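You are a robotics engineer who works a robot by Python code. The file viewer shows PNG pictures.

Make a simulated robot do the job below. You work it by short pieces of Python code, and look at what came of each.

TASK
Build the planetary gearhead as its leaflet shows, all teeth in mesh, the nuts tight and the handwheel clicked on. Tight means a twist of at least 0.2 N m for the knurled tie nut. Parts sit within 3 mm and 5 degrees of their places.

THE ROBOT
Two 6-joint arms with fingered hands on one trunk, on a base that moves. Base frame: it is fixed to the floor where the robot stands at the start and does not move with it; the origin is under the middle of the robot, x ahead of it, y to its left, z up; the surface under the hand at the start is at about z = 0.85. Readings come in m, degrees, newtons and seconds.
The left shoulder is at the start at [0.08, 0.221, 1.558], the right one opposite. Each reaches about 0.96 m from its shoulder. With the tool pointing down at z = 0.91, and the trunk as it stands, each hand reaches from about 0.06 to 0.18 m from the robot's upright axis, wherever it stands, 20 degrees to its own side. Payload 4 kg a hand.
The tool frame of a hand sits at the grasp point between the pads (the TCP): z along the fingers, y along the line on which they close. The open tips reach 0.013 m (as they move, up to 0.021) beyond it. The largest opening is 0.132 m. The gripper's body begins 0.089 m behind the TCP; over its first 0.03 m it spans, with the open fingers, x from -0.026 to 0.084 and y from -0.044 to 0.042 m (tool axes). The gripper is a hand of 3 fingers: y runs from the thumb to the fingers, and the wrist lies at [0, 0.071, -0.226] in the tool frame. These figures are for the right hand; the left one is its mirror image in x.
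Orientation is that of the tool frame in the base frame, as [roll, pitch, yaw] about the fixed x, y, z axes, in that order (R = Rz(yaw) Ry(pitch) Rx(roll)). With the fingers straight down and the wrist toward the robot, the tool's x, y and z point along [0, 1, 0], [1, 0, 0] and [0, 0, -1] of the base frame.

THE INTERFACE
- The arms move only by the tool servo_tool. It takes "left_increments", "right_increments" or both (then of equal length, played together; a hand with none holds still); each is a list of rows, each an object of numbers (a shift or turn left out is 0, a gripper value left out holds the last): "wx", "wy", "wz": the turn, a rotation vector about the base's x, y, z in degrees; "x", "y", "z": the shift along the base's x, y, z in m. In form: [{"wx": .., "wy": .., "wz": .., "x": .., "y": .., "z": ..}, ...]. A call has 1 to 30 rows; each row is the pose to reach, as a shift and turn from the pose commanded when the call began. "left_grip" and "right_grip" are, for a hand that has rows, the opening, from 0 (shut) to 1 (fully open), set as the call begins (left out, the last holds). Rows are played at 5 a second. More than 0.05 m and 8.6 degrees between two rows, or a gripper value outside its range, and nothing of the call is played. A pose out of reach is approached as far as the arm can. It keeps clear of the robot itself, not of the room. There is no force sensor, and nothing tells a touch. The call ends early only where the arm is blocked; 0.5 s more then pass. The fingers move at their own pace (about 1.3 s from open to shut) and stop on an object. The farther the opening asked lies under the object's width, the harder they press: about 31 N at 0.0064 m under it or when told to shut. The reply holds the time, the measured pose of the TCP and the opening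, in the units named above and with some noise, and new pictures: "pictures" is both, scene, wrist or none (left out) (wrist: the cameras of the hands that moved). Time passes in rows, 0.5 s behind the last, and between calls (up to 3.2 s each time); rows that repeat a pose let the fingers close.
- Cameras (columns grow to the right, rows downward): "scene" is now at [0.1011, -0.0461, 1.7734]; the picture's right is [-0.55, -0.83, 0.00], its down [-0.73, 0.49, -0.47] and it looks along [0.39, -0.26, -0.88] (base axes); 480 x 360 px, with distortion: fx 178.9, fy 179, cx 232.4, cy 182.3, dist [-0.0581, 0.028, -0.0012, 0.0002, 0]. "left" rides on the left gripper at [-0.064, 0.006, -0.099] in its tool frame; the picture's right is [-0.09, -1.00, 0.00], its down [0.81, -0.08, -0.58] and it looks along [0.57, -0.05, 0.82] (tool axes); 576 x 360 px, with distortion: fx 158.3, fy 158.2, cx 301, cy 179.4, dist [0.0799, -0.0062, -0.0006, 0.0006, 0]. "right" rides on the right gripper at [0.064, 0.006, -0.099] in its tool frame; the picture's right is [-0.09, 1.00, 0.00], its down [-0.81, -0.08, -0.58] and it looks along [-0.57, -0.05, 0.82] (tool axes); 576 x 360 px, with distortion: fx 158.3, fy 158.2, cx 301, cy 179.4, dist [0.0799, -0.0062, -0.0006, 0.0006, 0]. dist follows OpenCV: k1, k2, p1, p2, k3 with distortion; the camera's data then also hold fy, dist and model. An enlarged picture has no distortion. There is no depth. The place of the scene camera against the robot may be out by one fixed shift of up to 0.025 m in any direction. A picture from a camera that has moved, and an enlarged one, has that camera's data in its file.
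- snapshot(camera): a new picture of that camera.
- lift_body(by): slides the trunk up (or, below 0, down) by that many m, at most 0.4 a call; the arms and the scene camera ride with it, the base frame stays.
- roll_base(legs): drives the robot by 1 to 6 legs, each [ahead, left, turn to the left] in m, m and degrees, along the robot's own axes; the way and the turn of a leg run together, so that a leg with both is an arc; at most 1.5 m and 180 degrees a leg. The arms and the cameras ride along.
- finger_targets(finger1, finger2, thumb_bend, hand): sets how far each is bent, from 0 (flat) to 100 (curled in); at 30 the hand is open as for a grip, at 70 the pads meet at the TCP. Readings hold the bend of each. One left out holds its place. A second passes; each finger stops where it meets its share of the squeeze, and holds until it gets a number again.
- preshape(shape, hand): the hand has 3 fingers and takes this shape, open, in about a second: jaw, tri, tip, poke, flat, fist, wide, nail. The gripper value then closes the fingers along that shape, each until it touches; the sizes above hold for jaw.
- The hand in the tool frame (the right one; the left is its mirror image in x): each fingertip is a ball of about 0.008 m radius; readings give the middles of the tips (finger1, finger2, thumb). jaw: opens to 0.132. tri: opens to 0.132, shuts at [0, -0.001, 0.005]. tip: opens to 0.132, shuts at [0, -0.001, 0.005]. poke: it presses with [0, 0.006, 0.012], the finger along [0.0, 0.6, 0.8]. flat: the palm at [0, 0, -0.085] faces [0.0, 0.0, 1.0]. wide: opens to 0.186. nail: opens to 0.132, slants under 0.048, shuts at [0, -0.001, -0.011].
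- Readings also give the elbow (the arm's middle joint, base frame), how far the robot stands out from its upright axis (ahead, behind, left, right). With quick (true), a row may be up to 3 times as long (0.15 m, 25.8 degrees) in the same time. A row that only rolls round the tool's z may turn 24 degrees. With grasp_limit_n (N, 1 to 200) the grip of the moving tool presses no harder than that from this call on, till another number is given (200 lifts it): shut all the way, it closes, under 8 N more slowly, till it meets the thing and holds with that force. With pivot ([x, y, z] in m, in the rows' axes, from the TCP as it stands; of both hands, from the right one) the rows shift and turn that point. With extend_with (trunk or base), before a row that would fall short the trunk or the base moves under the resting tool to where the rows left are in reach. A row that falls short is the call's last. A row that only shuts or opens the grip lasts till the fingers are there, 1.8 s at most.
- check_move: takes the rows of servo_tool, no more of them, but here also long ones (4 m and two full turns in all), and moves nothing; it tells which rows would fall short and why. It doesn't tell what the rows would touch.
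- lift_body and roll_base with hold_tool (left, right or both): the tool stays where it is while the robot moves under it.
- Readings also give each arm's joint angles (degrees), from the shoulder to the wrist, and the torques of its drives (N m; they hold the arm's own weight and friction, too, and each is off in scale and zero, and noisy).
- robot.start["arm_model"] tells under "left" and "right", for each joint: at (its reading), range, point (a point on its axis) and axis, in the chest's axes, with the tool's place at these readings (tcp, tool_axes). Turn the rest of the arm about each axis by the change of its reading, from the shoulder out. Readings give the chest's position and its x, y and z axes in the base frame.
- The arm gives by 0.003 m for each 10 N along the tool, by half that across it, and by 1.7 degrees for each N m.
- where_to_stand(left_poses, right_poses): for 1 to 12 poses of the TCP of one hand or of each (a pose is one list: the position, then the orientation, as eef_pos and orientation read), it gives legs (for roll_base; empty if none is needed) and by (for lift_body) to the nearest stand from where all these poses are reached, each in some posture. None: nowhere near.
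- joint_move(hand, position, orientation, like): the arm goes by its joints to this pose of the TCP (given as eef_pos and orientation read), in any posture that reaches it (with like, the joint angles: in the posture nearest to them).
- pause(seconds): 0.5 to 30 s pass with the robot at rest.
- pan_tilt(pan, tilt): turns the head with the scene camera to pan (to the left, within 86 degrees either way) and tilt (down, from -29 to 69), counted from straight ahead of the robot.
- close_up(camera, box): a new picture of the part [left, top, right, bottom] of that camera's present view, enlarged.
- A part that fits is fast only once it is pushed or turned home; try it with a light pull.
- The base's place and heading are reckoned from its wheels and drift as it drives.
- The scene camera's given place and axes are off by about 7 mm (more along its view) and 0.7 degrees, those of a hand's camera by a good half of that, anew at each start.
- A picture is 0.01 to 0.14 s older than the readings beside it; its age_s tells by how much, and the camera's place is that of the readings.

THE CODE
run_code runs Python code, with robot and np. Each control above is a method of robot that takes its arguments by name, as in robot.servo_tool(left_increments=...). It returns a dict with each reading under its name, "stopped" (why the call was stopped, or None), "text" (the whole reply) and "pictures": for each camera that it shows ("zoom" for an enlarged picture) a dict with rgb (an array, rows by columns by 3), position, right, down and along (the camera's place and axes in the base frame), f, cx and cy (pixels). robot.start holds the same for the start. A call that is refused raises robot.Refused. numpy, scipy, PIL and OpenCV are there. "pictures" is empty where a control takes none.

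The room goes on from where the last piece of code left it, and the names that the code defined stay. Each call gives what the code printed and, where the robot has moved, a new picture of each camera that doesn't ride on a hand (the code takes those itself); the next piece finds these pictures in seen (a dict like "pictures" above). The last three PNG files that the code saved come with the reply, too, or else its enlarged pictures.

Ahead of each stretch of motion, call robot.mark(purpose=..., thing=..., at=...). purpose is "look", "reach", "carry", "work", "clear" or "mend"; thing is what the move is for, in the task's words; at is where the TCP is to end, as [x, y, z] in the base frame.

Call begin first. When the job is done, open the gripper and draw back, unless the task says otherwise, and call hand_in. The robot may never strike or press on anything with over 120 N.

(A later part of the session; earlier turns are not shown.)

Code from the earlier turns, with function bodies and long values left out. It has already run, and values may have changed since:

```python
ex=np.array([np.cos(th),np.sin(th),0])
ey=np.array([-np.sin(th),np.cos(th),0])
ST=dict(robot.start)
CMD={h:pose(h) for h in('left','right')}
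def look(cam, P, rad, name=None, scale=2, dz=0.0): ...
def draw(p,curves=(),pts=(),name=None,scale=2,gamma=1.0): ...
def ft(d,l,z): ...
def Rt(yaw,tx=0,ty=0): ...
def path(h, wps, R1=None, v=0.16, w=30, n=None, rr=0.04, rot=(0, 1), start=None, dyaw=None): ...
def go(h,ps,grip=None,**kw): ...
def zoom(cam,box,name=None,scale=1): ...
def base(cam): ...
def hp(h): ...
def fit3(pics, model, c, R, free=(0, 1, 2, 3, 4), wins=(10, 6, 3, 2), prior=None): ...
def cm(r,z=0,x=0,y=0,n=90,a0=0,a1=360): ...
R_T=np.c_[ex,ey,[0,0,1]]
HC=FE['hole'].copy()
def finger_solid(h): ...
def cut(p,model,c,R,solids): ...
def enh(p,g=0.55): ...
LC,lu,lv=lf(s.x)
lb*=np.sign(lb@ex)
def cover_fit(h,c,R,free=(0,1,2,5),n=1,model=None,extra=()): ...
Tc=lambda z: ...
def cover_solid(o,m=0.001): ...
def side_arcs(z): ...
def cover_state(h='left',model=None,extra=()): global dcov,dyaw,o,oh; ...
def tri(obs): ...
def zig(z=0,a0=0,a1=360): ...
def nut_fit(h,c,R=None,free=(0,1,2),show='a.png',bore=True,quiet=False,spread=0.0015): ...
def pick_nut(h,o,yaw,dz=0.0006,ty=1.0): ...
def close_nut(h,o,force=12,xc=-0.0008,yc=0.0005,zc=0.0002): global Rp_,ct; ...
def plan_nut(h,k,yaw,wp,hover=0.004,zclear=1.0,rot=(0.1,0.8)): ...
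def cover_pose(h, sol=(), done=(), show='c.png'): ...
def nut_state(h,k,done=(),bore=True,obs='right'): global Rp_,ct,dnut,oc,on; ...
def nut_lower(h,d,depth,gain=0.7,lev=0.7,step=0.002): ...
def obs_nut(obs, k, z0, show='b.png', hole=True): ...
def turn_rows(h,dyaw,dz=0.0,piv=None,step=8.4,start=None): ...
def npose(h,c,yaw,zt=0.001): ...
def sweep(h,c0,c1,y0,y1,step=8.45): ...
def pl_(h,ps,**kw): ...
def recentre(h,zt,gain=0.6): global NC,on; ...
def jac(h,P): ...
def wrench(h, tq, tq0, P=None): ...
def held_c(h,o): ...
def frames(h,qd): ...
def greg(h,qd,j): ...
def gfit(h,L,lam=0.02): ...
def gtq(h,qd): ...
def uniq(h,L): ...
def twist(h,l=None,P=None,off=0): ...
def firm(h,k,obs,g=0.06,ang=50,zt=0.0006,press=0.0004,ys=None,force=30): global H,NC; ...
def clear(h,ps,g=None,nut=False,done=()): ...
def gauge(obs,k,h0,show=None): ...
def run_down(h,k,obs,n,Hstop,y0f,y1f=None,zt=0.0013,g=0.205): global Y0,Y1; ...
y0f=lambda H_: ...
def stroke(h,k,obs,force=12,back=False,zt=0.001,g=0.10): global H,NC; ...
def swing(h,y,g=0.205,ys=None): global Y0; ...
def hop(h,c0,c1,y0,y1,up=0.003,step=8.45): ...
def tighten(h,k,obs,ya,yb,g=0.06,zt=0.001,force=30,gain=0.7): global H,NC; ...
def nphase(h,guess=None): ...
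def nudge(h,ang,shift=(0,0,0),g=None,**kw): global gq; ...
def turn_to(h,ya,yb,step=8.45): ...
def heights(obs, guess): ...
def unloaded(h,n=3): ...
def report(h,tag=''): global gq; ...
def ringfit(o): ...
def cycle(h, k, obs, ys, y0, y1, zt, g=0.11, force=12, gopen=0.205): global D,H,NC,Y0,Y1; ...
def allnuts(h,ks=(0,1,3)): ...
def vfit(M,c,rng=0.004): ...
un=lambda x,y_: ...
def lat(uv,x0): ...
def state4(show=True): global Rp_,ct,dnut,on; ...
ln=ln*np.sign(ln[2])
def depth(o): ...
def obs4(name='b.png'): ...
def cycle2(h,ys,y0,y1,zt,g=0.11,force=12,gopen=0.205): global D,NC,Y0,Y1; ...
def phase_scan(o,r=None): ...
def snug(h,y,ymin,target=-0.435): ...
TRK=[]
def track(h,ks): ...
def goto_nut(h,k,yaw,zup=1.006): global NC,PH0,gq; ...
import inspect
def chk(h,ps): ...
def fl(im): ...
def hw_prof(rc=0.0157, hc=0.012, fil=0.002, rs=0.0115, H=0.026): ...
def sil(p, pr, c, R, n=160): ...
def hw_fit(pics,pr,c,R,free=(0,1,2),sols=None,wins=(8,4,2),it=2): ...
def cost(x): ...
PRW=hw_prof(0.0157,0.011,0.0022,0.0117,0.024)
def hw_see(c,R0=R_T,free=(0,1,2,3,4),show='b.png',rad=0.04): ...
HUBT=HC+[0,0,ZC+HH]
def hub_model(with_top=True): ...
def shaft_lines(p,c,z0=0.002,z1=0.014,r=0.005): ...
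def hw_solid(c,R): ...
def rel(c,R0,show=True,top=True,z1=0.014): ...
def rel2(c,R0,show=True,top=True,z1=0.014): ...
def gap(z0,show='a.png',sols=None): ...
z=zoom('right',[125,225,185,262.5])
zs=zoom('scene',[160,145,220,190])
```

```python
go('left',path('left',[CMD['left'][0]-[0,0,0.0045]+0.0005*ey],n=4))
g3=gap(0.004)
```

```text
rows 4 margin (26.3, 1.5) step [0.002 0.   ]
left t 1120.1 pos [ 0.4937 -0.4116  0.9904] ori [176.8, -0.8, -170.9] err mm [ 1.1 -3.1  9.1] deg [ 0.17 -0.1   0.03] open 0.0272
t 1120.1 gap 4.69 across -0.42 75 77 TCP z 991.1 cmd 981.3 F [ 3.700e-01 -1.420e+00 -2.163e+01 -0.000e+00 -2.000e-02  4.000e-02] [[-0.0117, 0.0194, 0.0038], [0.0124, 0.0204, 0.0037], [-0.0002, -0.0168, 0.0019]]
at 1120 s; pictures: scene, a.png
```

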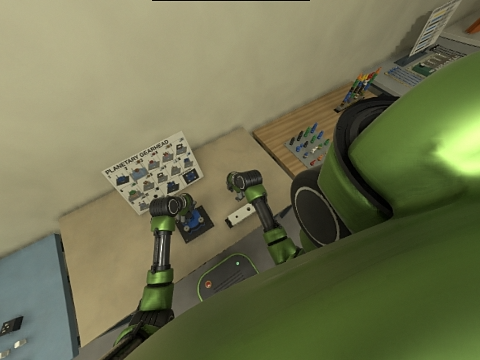

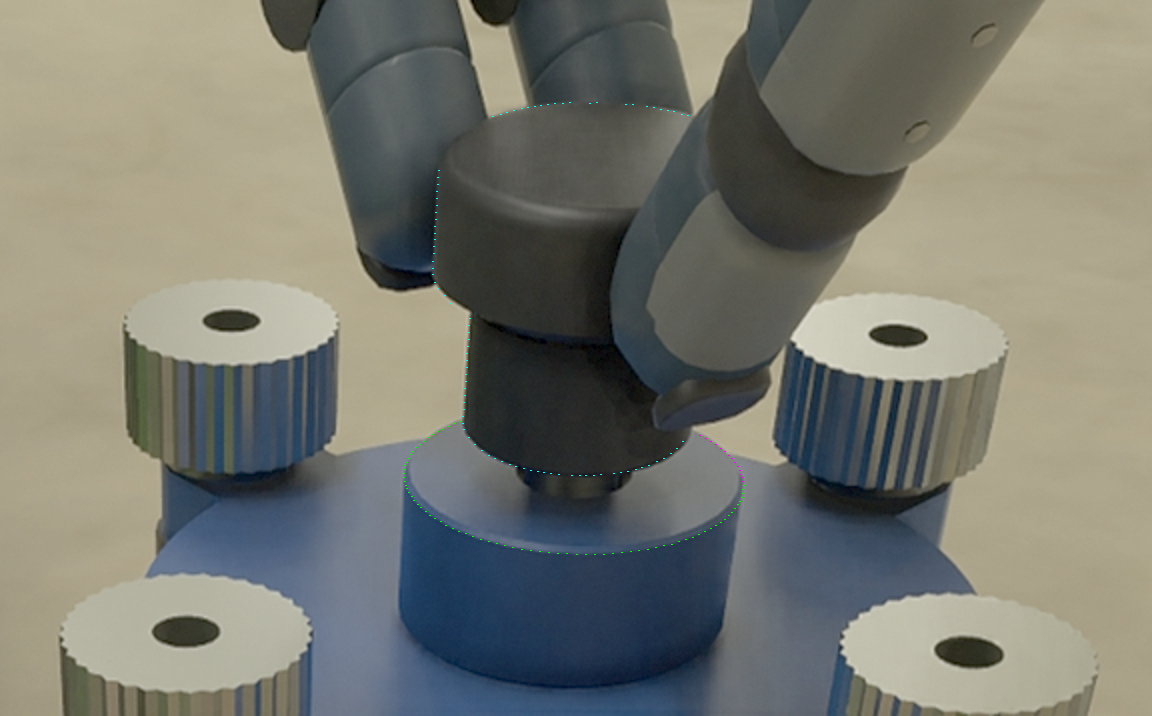

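```python
p=CMD['left'][0].copy(); p[2]=0.9955; p=p-0.0005*ey
go('left',path('left',[p],n=5))
g4=gap(0.005)
```

```text
rows 5 margin (25.7, 1.7) step [0.004 0.   ]
left t 1121.3 pos [ 0.4912 -0.4096  0.9935] ori [176.7, -1.0, -170.9] err mm [-1.3 -0.7 -2. ] deg [0.24 0.12 0.03] open 0.0267
t 1121.3 gap 5.68 across -0.61 49 76 TCP z 993.6 cmd 995.5 F [-0.94  1.76  2.39  0.01 -0.01  0.1 ] [[-0.0118, 0.0196, 0.0049], [0.0124, 0.0204, 0.0037], [-0.0002, -0.0168, 0.0019]]
at 1121 s; pictures: scene, a.png
```

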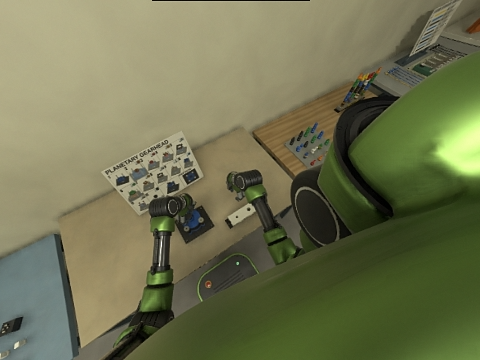

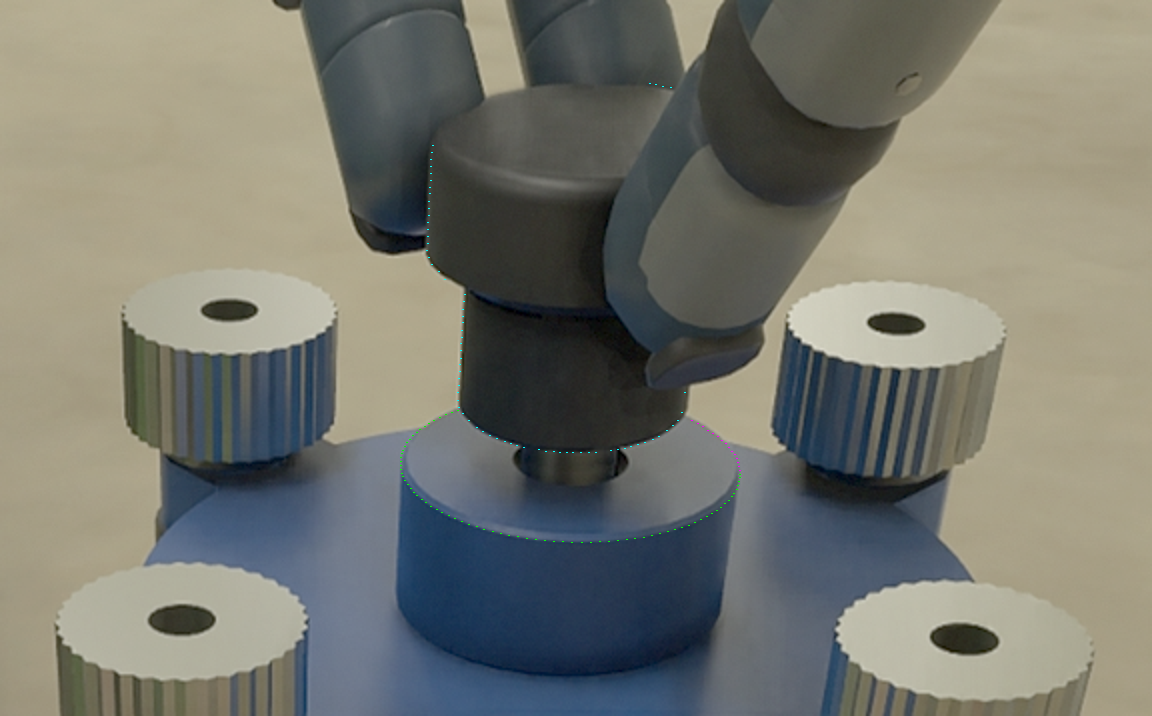

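```python
go('left',path('left',[CMD['left'][0]+[0,0,0.0025]],n=3))
g5=gap(0.0065)
```

```text
rows 3 margin (25.6, 0.4) step [0.001 0.   ]
left t 1122.3 pos [ 0.4934 -0.4091  0.9934] ori [176.7, -1.0, -170.9] err mm [ 0.9 -0.2 -4.6] deg [0.24 0.12 0.03] open 0.0262
t 1122.3 gap 5.72 across -0.69 51 71 TCP z 994.5 cmd 998.0 F [-1.01  2.77  9.3  -0.   -0.    0.01] [[-0.0118, 0.0196, 0.0049], [0.0123, 0.0193, 0.0048], [0.0002, -0.0189, 0.0024]]
at 1122 s; pictures: scene, a.png
```

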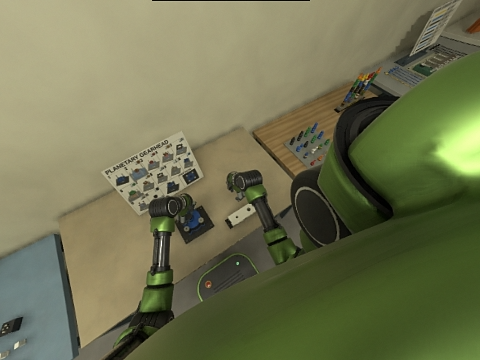

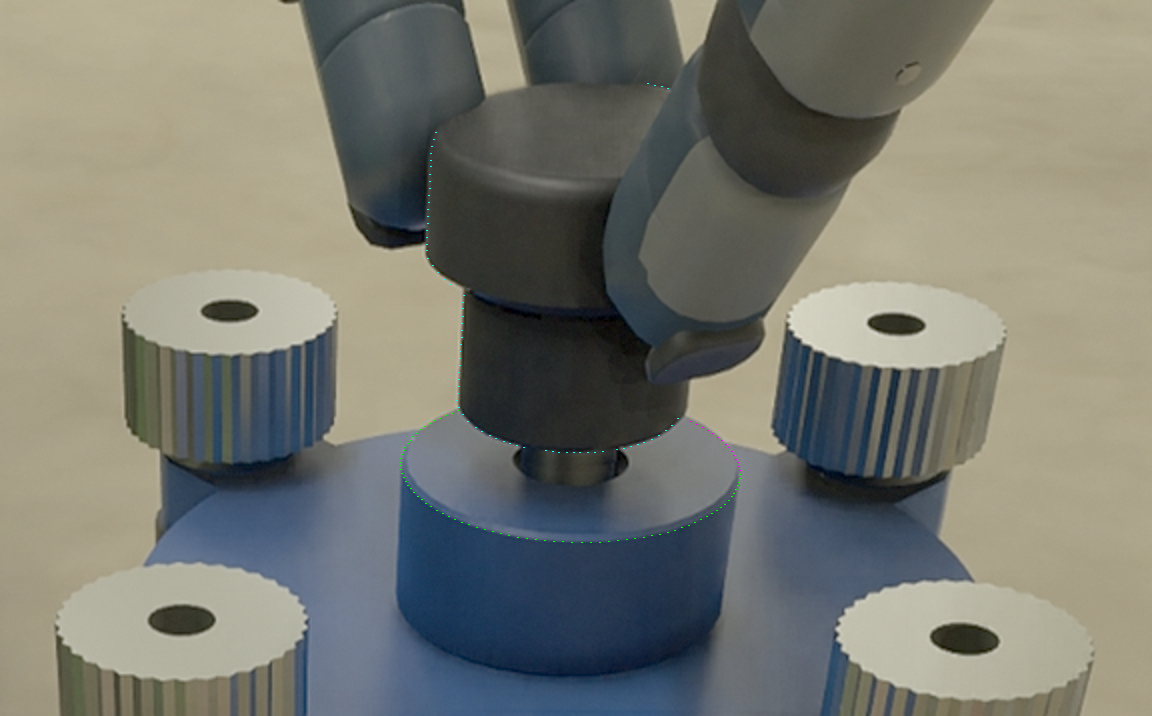

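```python
def lean():
    q=enh(look('right',HUBT+[0,0,0.016],0.03),0.6); fs=[finger_solid('left')]
    b_=max((hw_fit([q],PRW,HUBT+[0,0,0.005+e_],R_T,free=(0,2,3,4),wins=(12,6,3,2),sols=fs) for e_ in (-0.001,0,0.001)),key=lambda x:x['n']); ax=b_['R'][:,2]
    print('lean (ahead,left)',np.degrees([ax@ex,ax@ey]).round(2),b_['n'],b_['N'])
lean()
go('left',path('left',[CMD['left'][0]-0.0014*ey+0.0004*ex-[0,0,0.0005]],n=3))
g6=gap(0.0057); lean()
```

```text
lean (ahead,left) [-1.25  1.1 ] 77 87
rows 3 margin (25.0, 0.5) step [0.001 0.   ]
left t 1123.3 pos [ 0.4933 -0.4106  0.9947] ori [176.7, -1.0, -170.9] err mm [ 0.9 -0.2 -2.8] deg [0.24 0.12 0.03] open 0.0255
t 1123.3 gap 5.55 across -0.2 71 73 TCP z 995.1 cmd 997.5 F [-1.43  0.37  7.99  0.01 -0.01  0.1 ] [[-0.0117, 0.0179, 0.0045], [0.0123, 0.0193, 0.0048], [0.0002, -0.0189, 0.0024]]
lean (ahead,left) [-0.61 -0.39] 75 88
at 1123 s; pictures: scene, a.png
```

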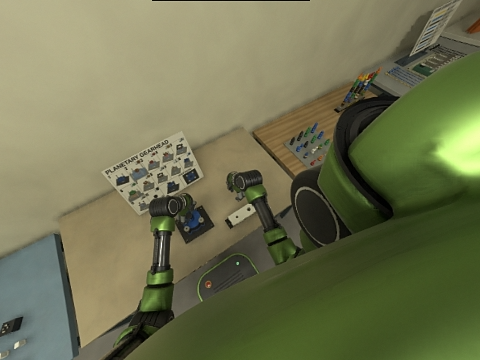

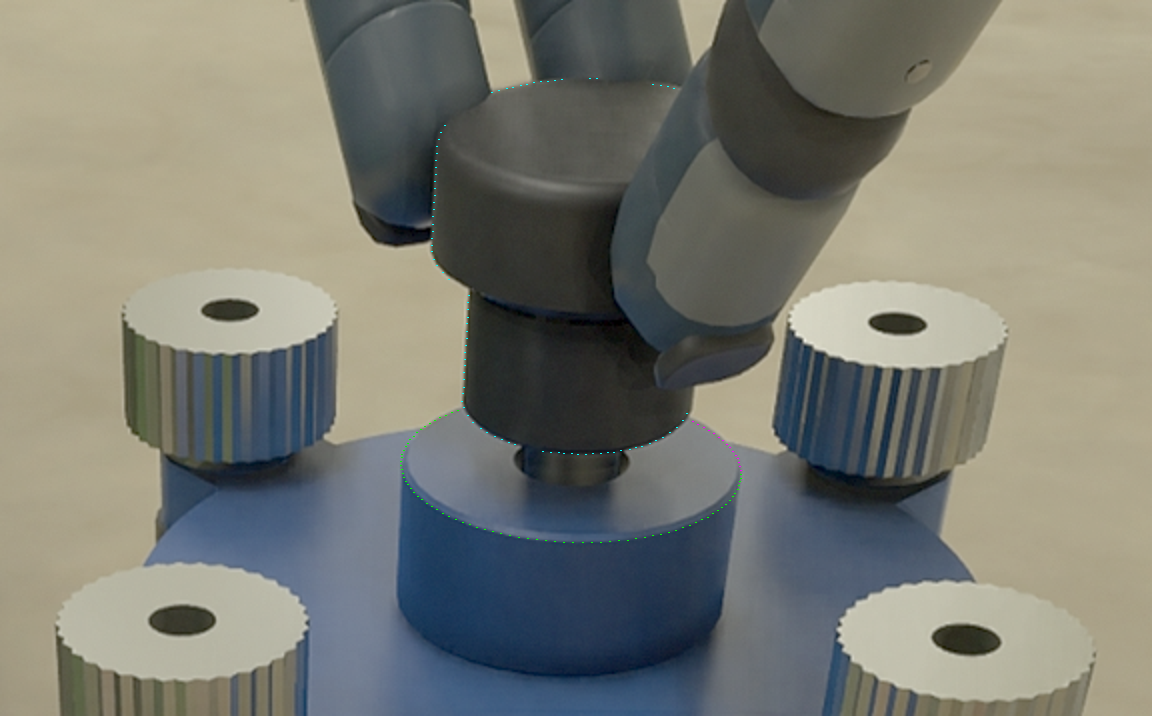

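```python
p=CMD['left'][0].copy(); p[2]=0.9915
go('left',path('left',[p],n=3)); gap(0.0047,show=None)
robot.mark(purpose='clear',thing='handwheel',at=[float(x) for x in p+[0,0,0.05]])
go('left',[CMD['left']]*2,grip=0.36)
gap(0.0047); lean()
track('left',[0,1,2,3]); print(TRK[-14:])
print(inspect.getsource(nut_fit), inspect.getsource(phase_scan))
```

```text
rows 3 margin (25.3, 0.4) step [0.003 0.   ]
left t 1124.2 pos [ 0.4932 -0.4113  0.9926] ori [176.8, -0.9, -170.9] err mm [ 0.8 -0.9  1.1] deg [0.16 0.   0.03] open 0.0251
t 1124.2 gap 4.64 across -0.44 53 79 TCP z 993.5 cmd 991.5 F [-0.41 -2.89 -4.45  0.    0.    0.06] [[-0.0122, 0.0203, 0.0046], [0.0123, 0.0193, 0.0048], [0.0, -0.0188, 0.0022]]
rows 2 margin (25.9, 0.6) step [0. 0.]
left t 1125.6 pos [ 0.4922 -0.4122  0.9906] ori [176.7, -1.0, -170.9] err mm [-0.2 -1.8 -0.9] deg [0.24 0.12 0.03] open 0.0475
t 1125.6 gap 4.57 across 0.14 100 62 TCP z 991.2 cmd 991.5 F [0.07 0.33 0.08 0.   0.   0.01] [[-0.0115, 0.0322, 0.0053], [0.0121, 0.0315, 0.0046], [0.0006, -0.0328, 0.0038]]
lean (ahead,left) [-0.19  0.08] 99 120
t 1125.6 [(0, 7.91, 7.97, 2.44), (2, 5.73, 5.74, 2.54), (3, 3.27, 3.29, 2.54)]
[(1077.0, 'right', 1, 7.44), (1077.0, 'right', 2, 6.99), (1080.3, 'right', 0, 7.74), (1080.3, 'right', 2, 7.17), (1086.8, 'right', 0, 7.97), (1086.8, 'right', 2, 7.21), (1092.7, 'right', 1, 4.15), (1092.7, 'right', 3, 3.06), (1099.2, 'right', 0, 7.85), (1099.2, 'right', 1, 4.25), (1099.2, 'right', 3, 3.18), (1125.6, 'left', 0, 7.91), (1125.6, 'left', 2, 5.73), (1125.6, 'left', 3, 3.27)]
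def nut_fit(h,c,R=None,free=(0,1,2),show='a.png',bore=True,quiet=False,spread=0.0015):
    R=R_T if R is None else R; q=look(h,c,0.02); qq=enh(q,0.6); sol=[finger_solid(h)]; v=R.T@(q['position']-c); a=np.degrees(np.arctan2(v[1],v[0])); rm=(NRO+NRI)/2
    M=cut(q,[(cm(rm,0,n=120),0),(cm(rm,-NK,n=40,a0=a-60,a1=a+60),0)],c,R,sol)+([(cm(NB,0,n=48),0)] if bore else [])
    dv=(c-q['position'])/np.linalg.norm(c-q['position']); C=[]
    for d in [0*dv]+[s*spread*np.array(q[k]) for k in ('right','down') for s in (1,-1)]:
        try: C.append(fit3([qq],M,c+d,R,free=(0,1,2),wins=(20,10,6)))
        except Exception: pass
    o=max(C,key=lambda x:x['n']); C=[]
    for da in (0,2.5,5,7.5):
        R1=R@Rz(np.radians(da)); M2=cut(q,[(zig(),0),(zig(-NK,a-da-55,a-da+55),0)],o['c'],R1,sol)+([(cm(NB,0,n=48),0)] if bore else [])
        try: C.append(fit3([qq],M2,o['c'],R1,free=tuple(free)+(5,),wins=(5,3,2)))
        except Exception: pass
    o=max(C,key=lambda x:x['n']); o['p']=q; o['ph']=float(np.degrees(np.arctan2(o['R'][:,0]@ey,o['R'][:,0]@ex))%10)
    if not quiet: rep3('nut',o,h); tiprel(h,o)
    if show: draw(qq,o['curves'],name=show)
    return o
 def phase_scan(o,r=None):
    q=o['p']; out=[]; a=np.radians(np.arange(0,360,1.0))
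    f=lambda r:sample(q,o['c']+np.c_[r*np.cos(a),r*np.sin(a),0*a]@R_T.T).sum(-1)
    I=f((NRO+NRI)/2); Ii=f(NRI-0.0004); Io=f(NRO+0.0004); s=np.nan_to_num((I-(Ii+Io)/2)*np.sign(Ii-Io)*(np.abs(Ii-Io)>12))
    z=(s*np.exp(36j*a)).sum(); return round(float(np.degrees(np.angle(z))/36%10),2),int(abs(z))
at 1126 s; pictures: scene, a.png
```

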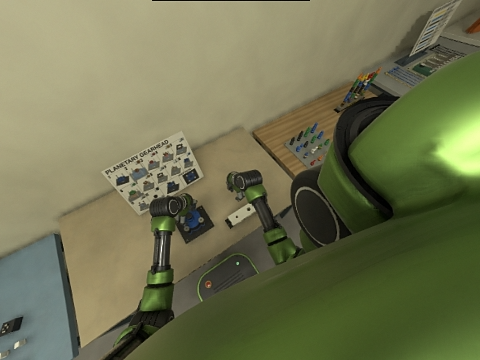

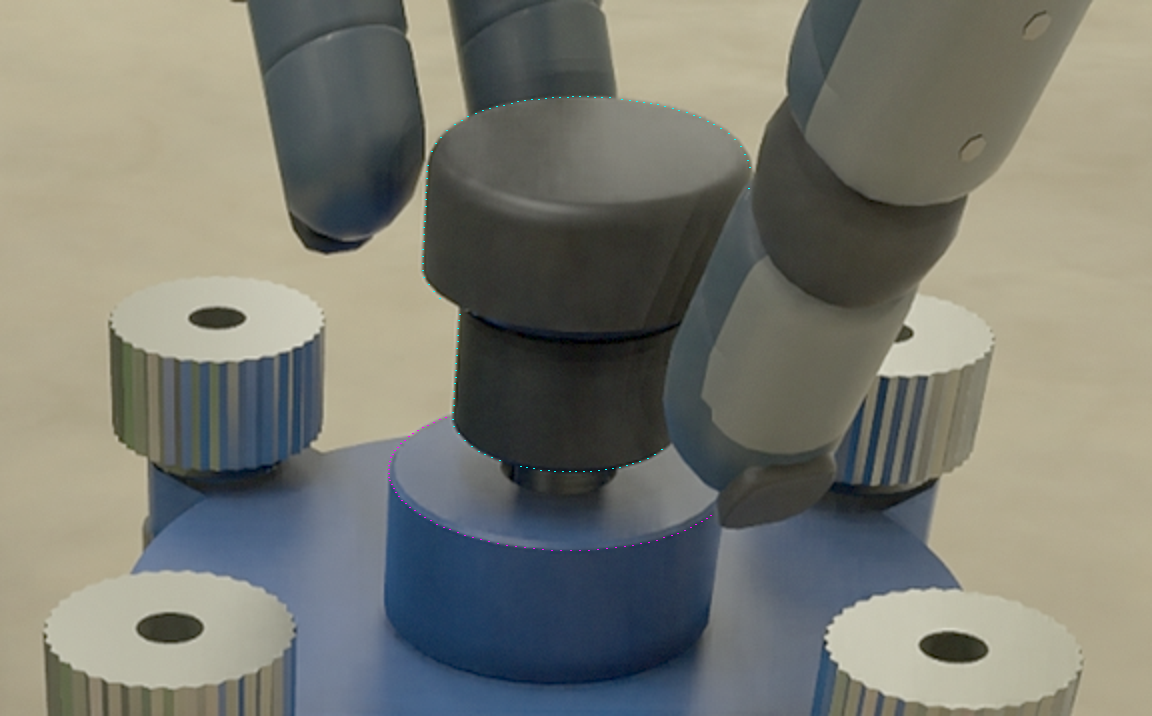

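```python
p0=CMD['left'][0]; PE=ft(560,-60,1075)
ps=path('left',[p0+[0,0,0.06],PE],Rt(215),n=13,rr=0.04,rot=(0.3,1)); print(chk('left',ps))
robot.mark(purpose='clear',thing='handwheel',at=[float(x) for x in PE])
r=go('left',ps); print([k for k in r if 'reach' in k])
gap(0.0047,sols=[]); lean()
track('right',[0,1,2,3]); track('left',[0,1,2,3])
draw(enh(base('left')),name='l.png')
```

```text
every row is in reach
rows 13 margin (18.9, 4.1) step [0.023 1.121]
left t 1128.6 pos [ 0.5095 -0.2403  1.0745] ori [179.9, -0.1, -164.2] err mm [-0.5 -1.3 -0.5] deg [ 0.07  0.12 -0.2 ] open 0.0481
[]
t 1128.6 gap 4.64 across 0.15 94 79 TCP z 1075.5 cmd 1075.0 F [-0.19  0.21 -1.77 -0.01 -0.01 -0.04] [[-0.0115, 0.0322, 0.0053], [0.0121, 0.0315, 0.0046], [0.0002, -0.0332, 0.0034]]
lean (ahead,left) [-0.09 -0.04] 102 139
t 1128.6 [(0, 8.16, 8.0, 1.76), (1, 4.31, 4.44, 1.66), (2, 5.76, 5.82, 2.26), (3, 3.47, 3.48, 2.26)]
t 1128.6 [(0, 7.85, 7.95, 2.62), (3, 3.39, 3.24, 2.54)]
at 1129 s; pictures: scene, a.png, l.png
```

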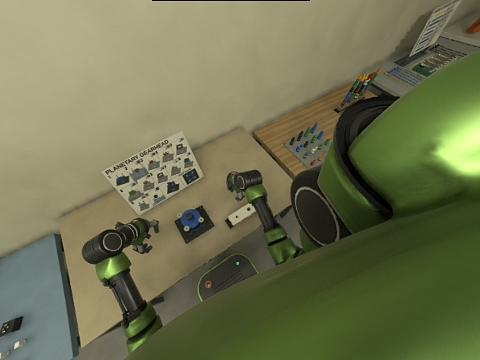

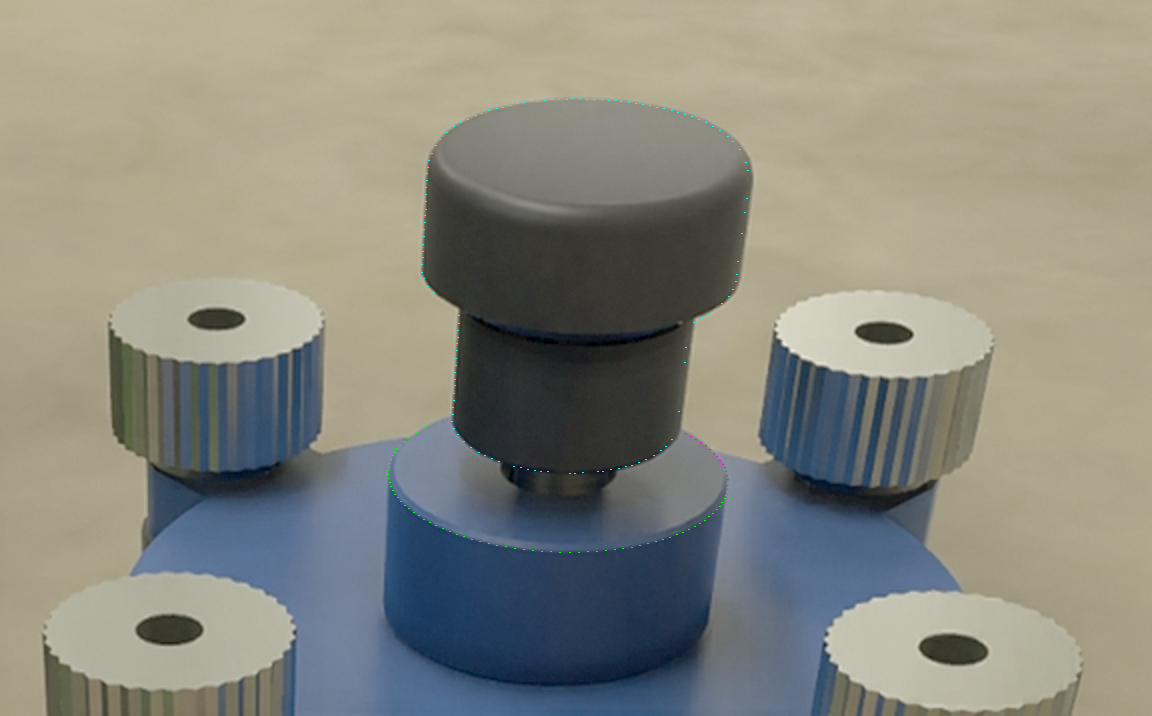

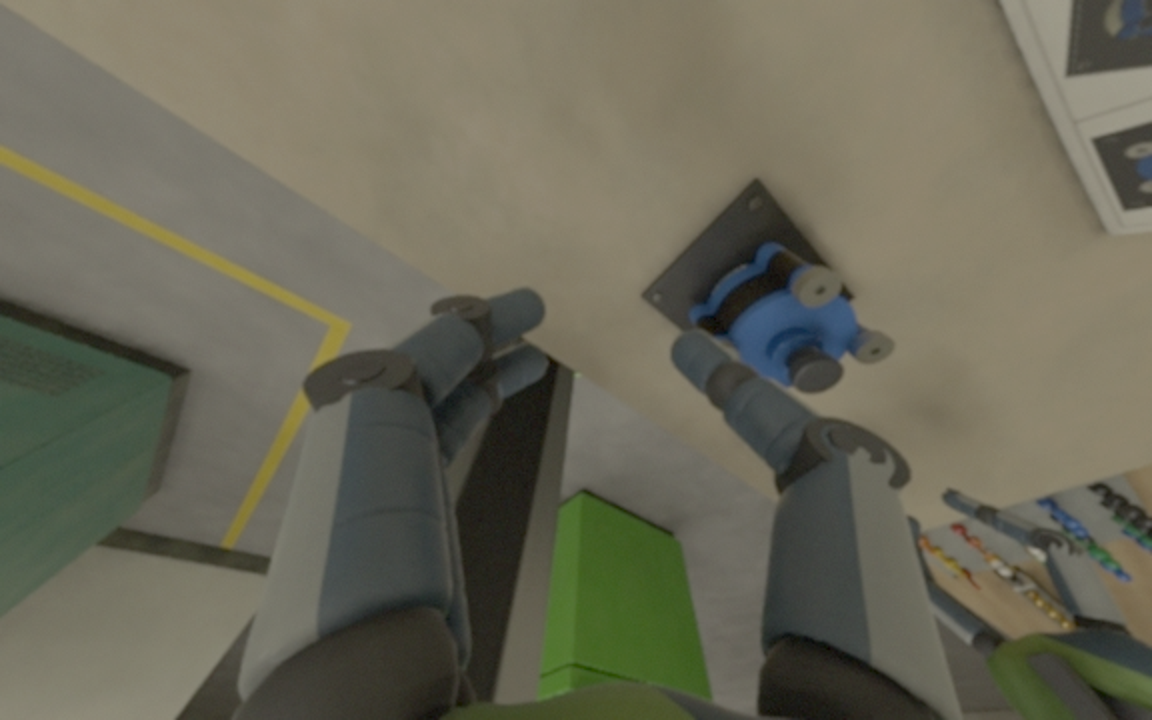

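```python
q=look('right',HC+[0,0,-0.045],0.085,dz=0.145); fl(draw(enh(q,0.6))).save('a.png')
q=look('scene',HC+[0,0,0.03],0.11); draw(enh(q,0.7)).save('b.png')
z=zoom('scene',[50,110,310,305]); draw(enh(z,0.8)).save('s.png')
```

```text
at 1129 s; pictures: a.png, b.png, s.png
```

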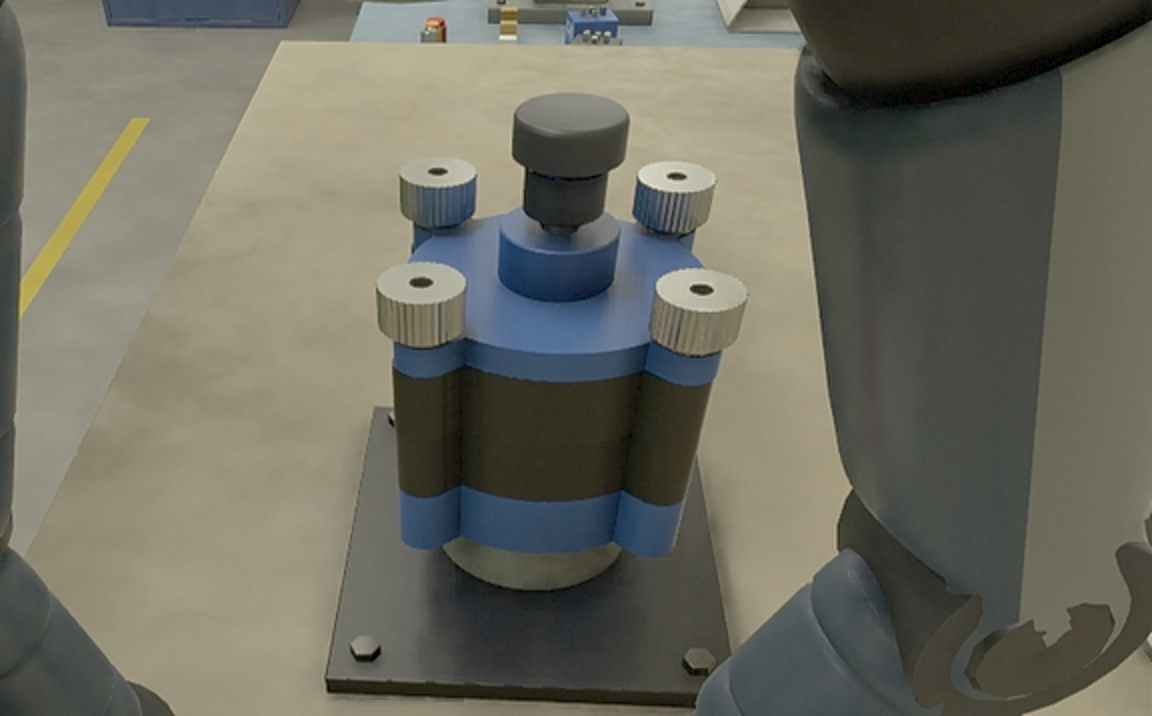

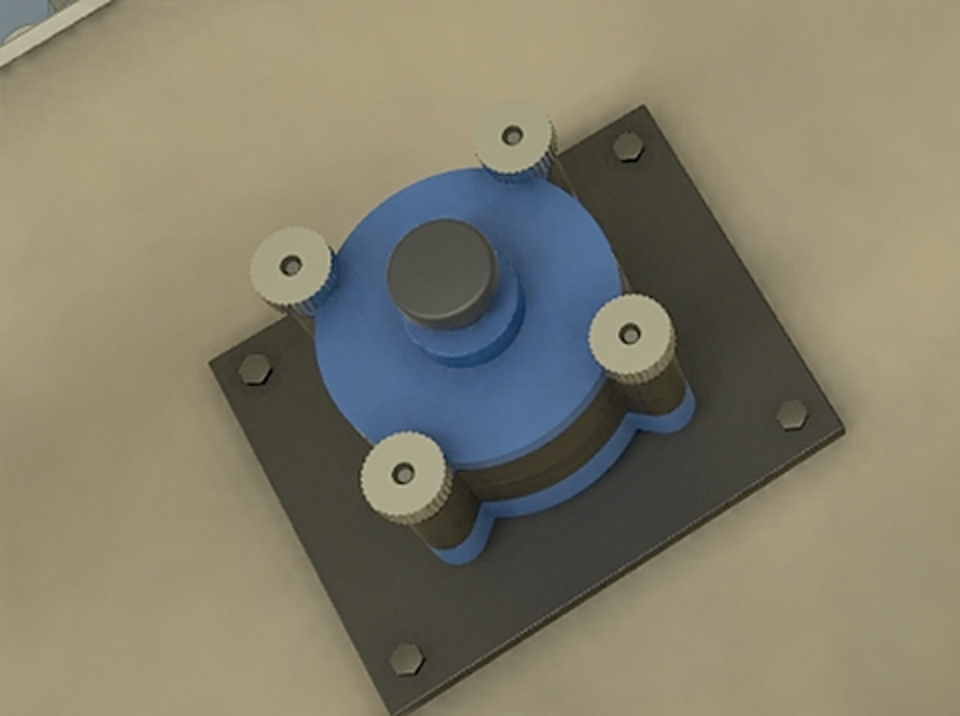

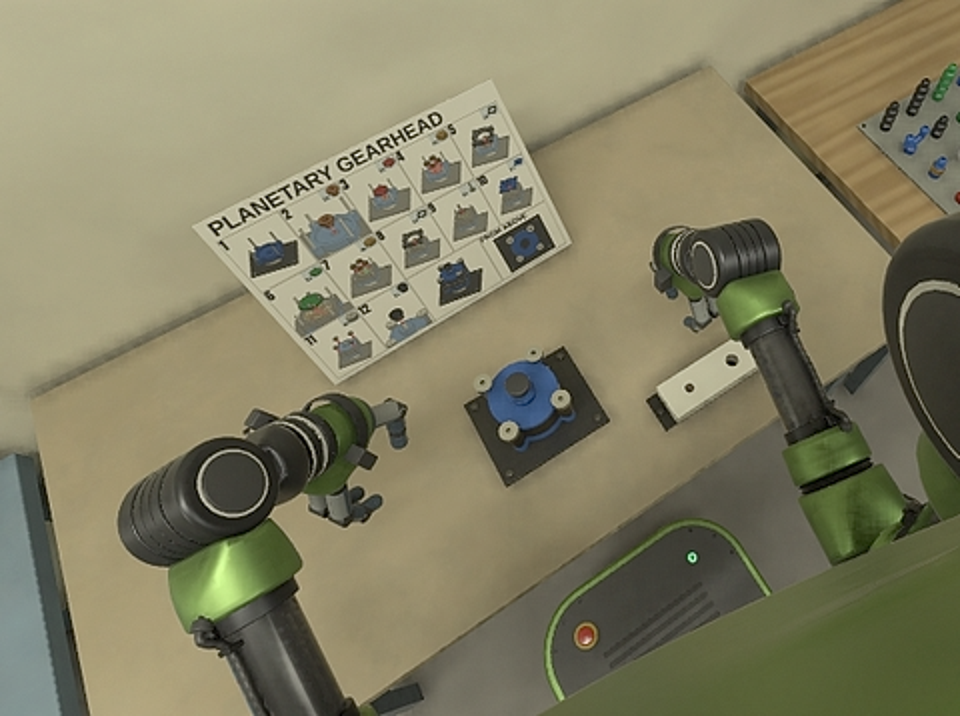

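Request:
hand_in()

```text
Handed in.
```

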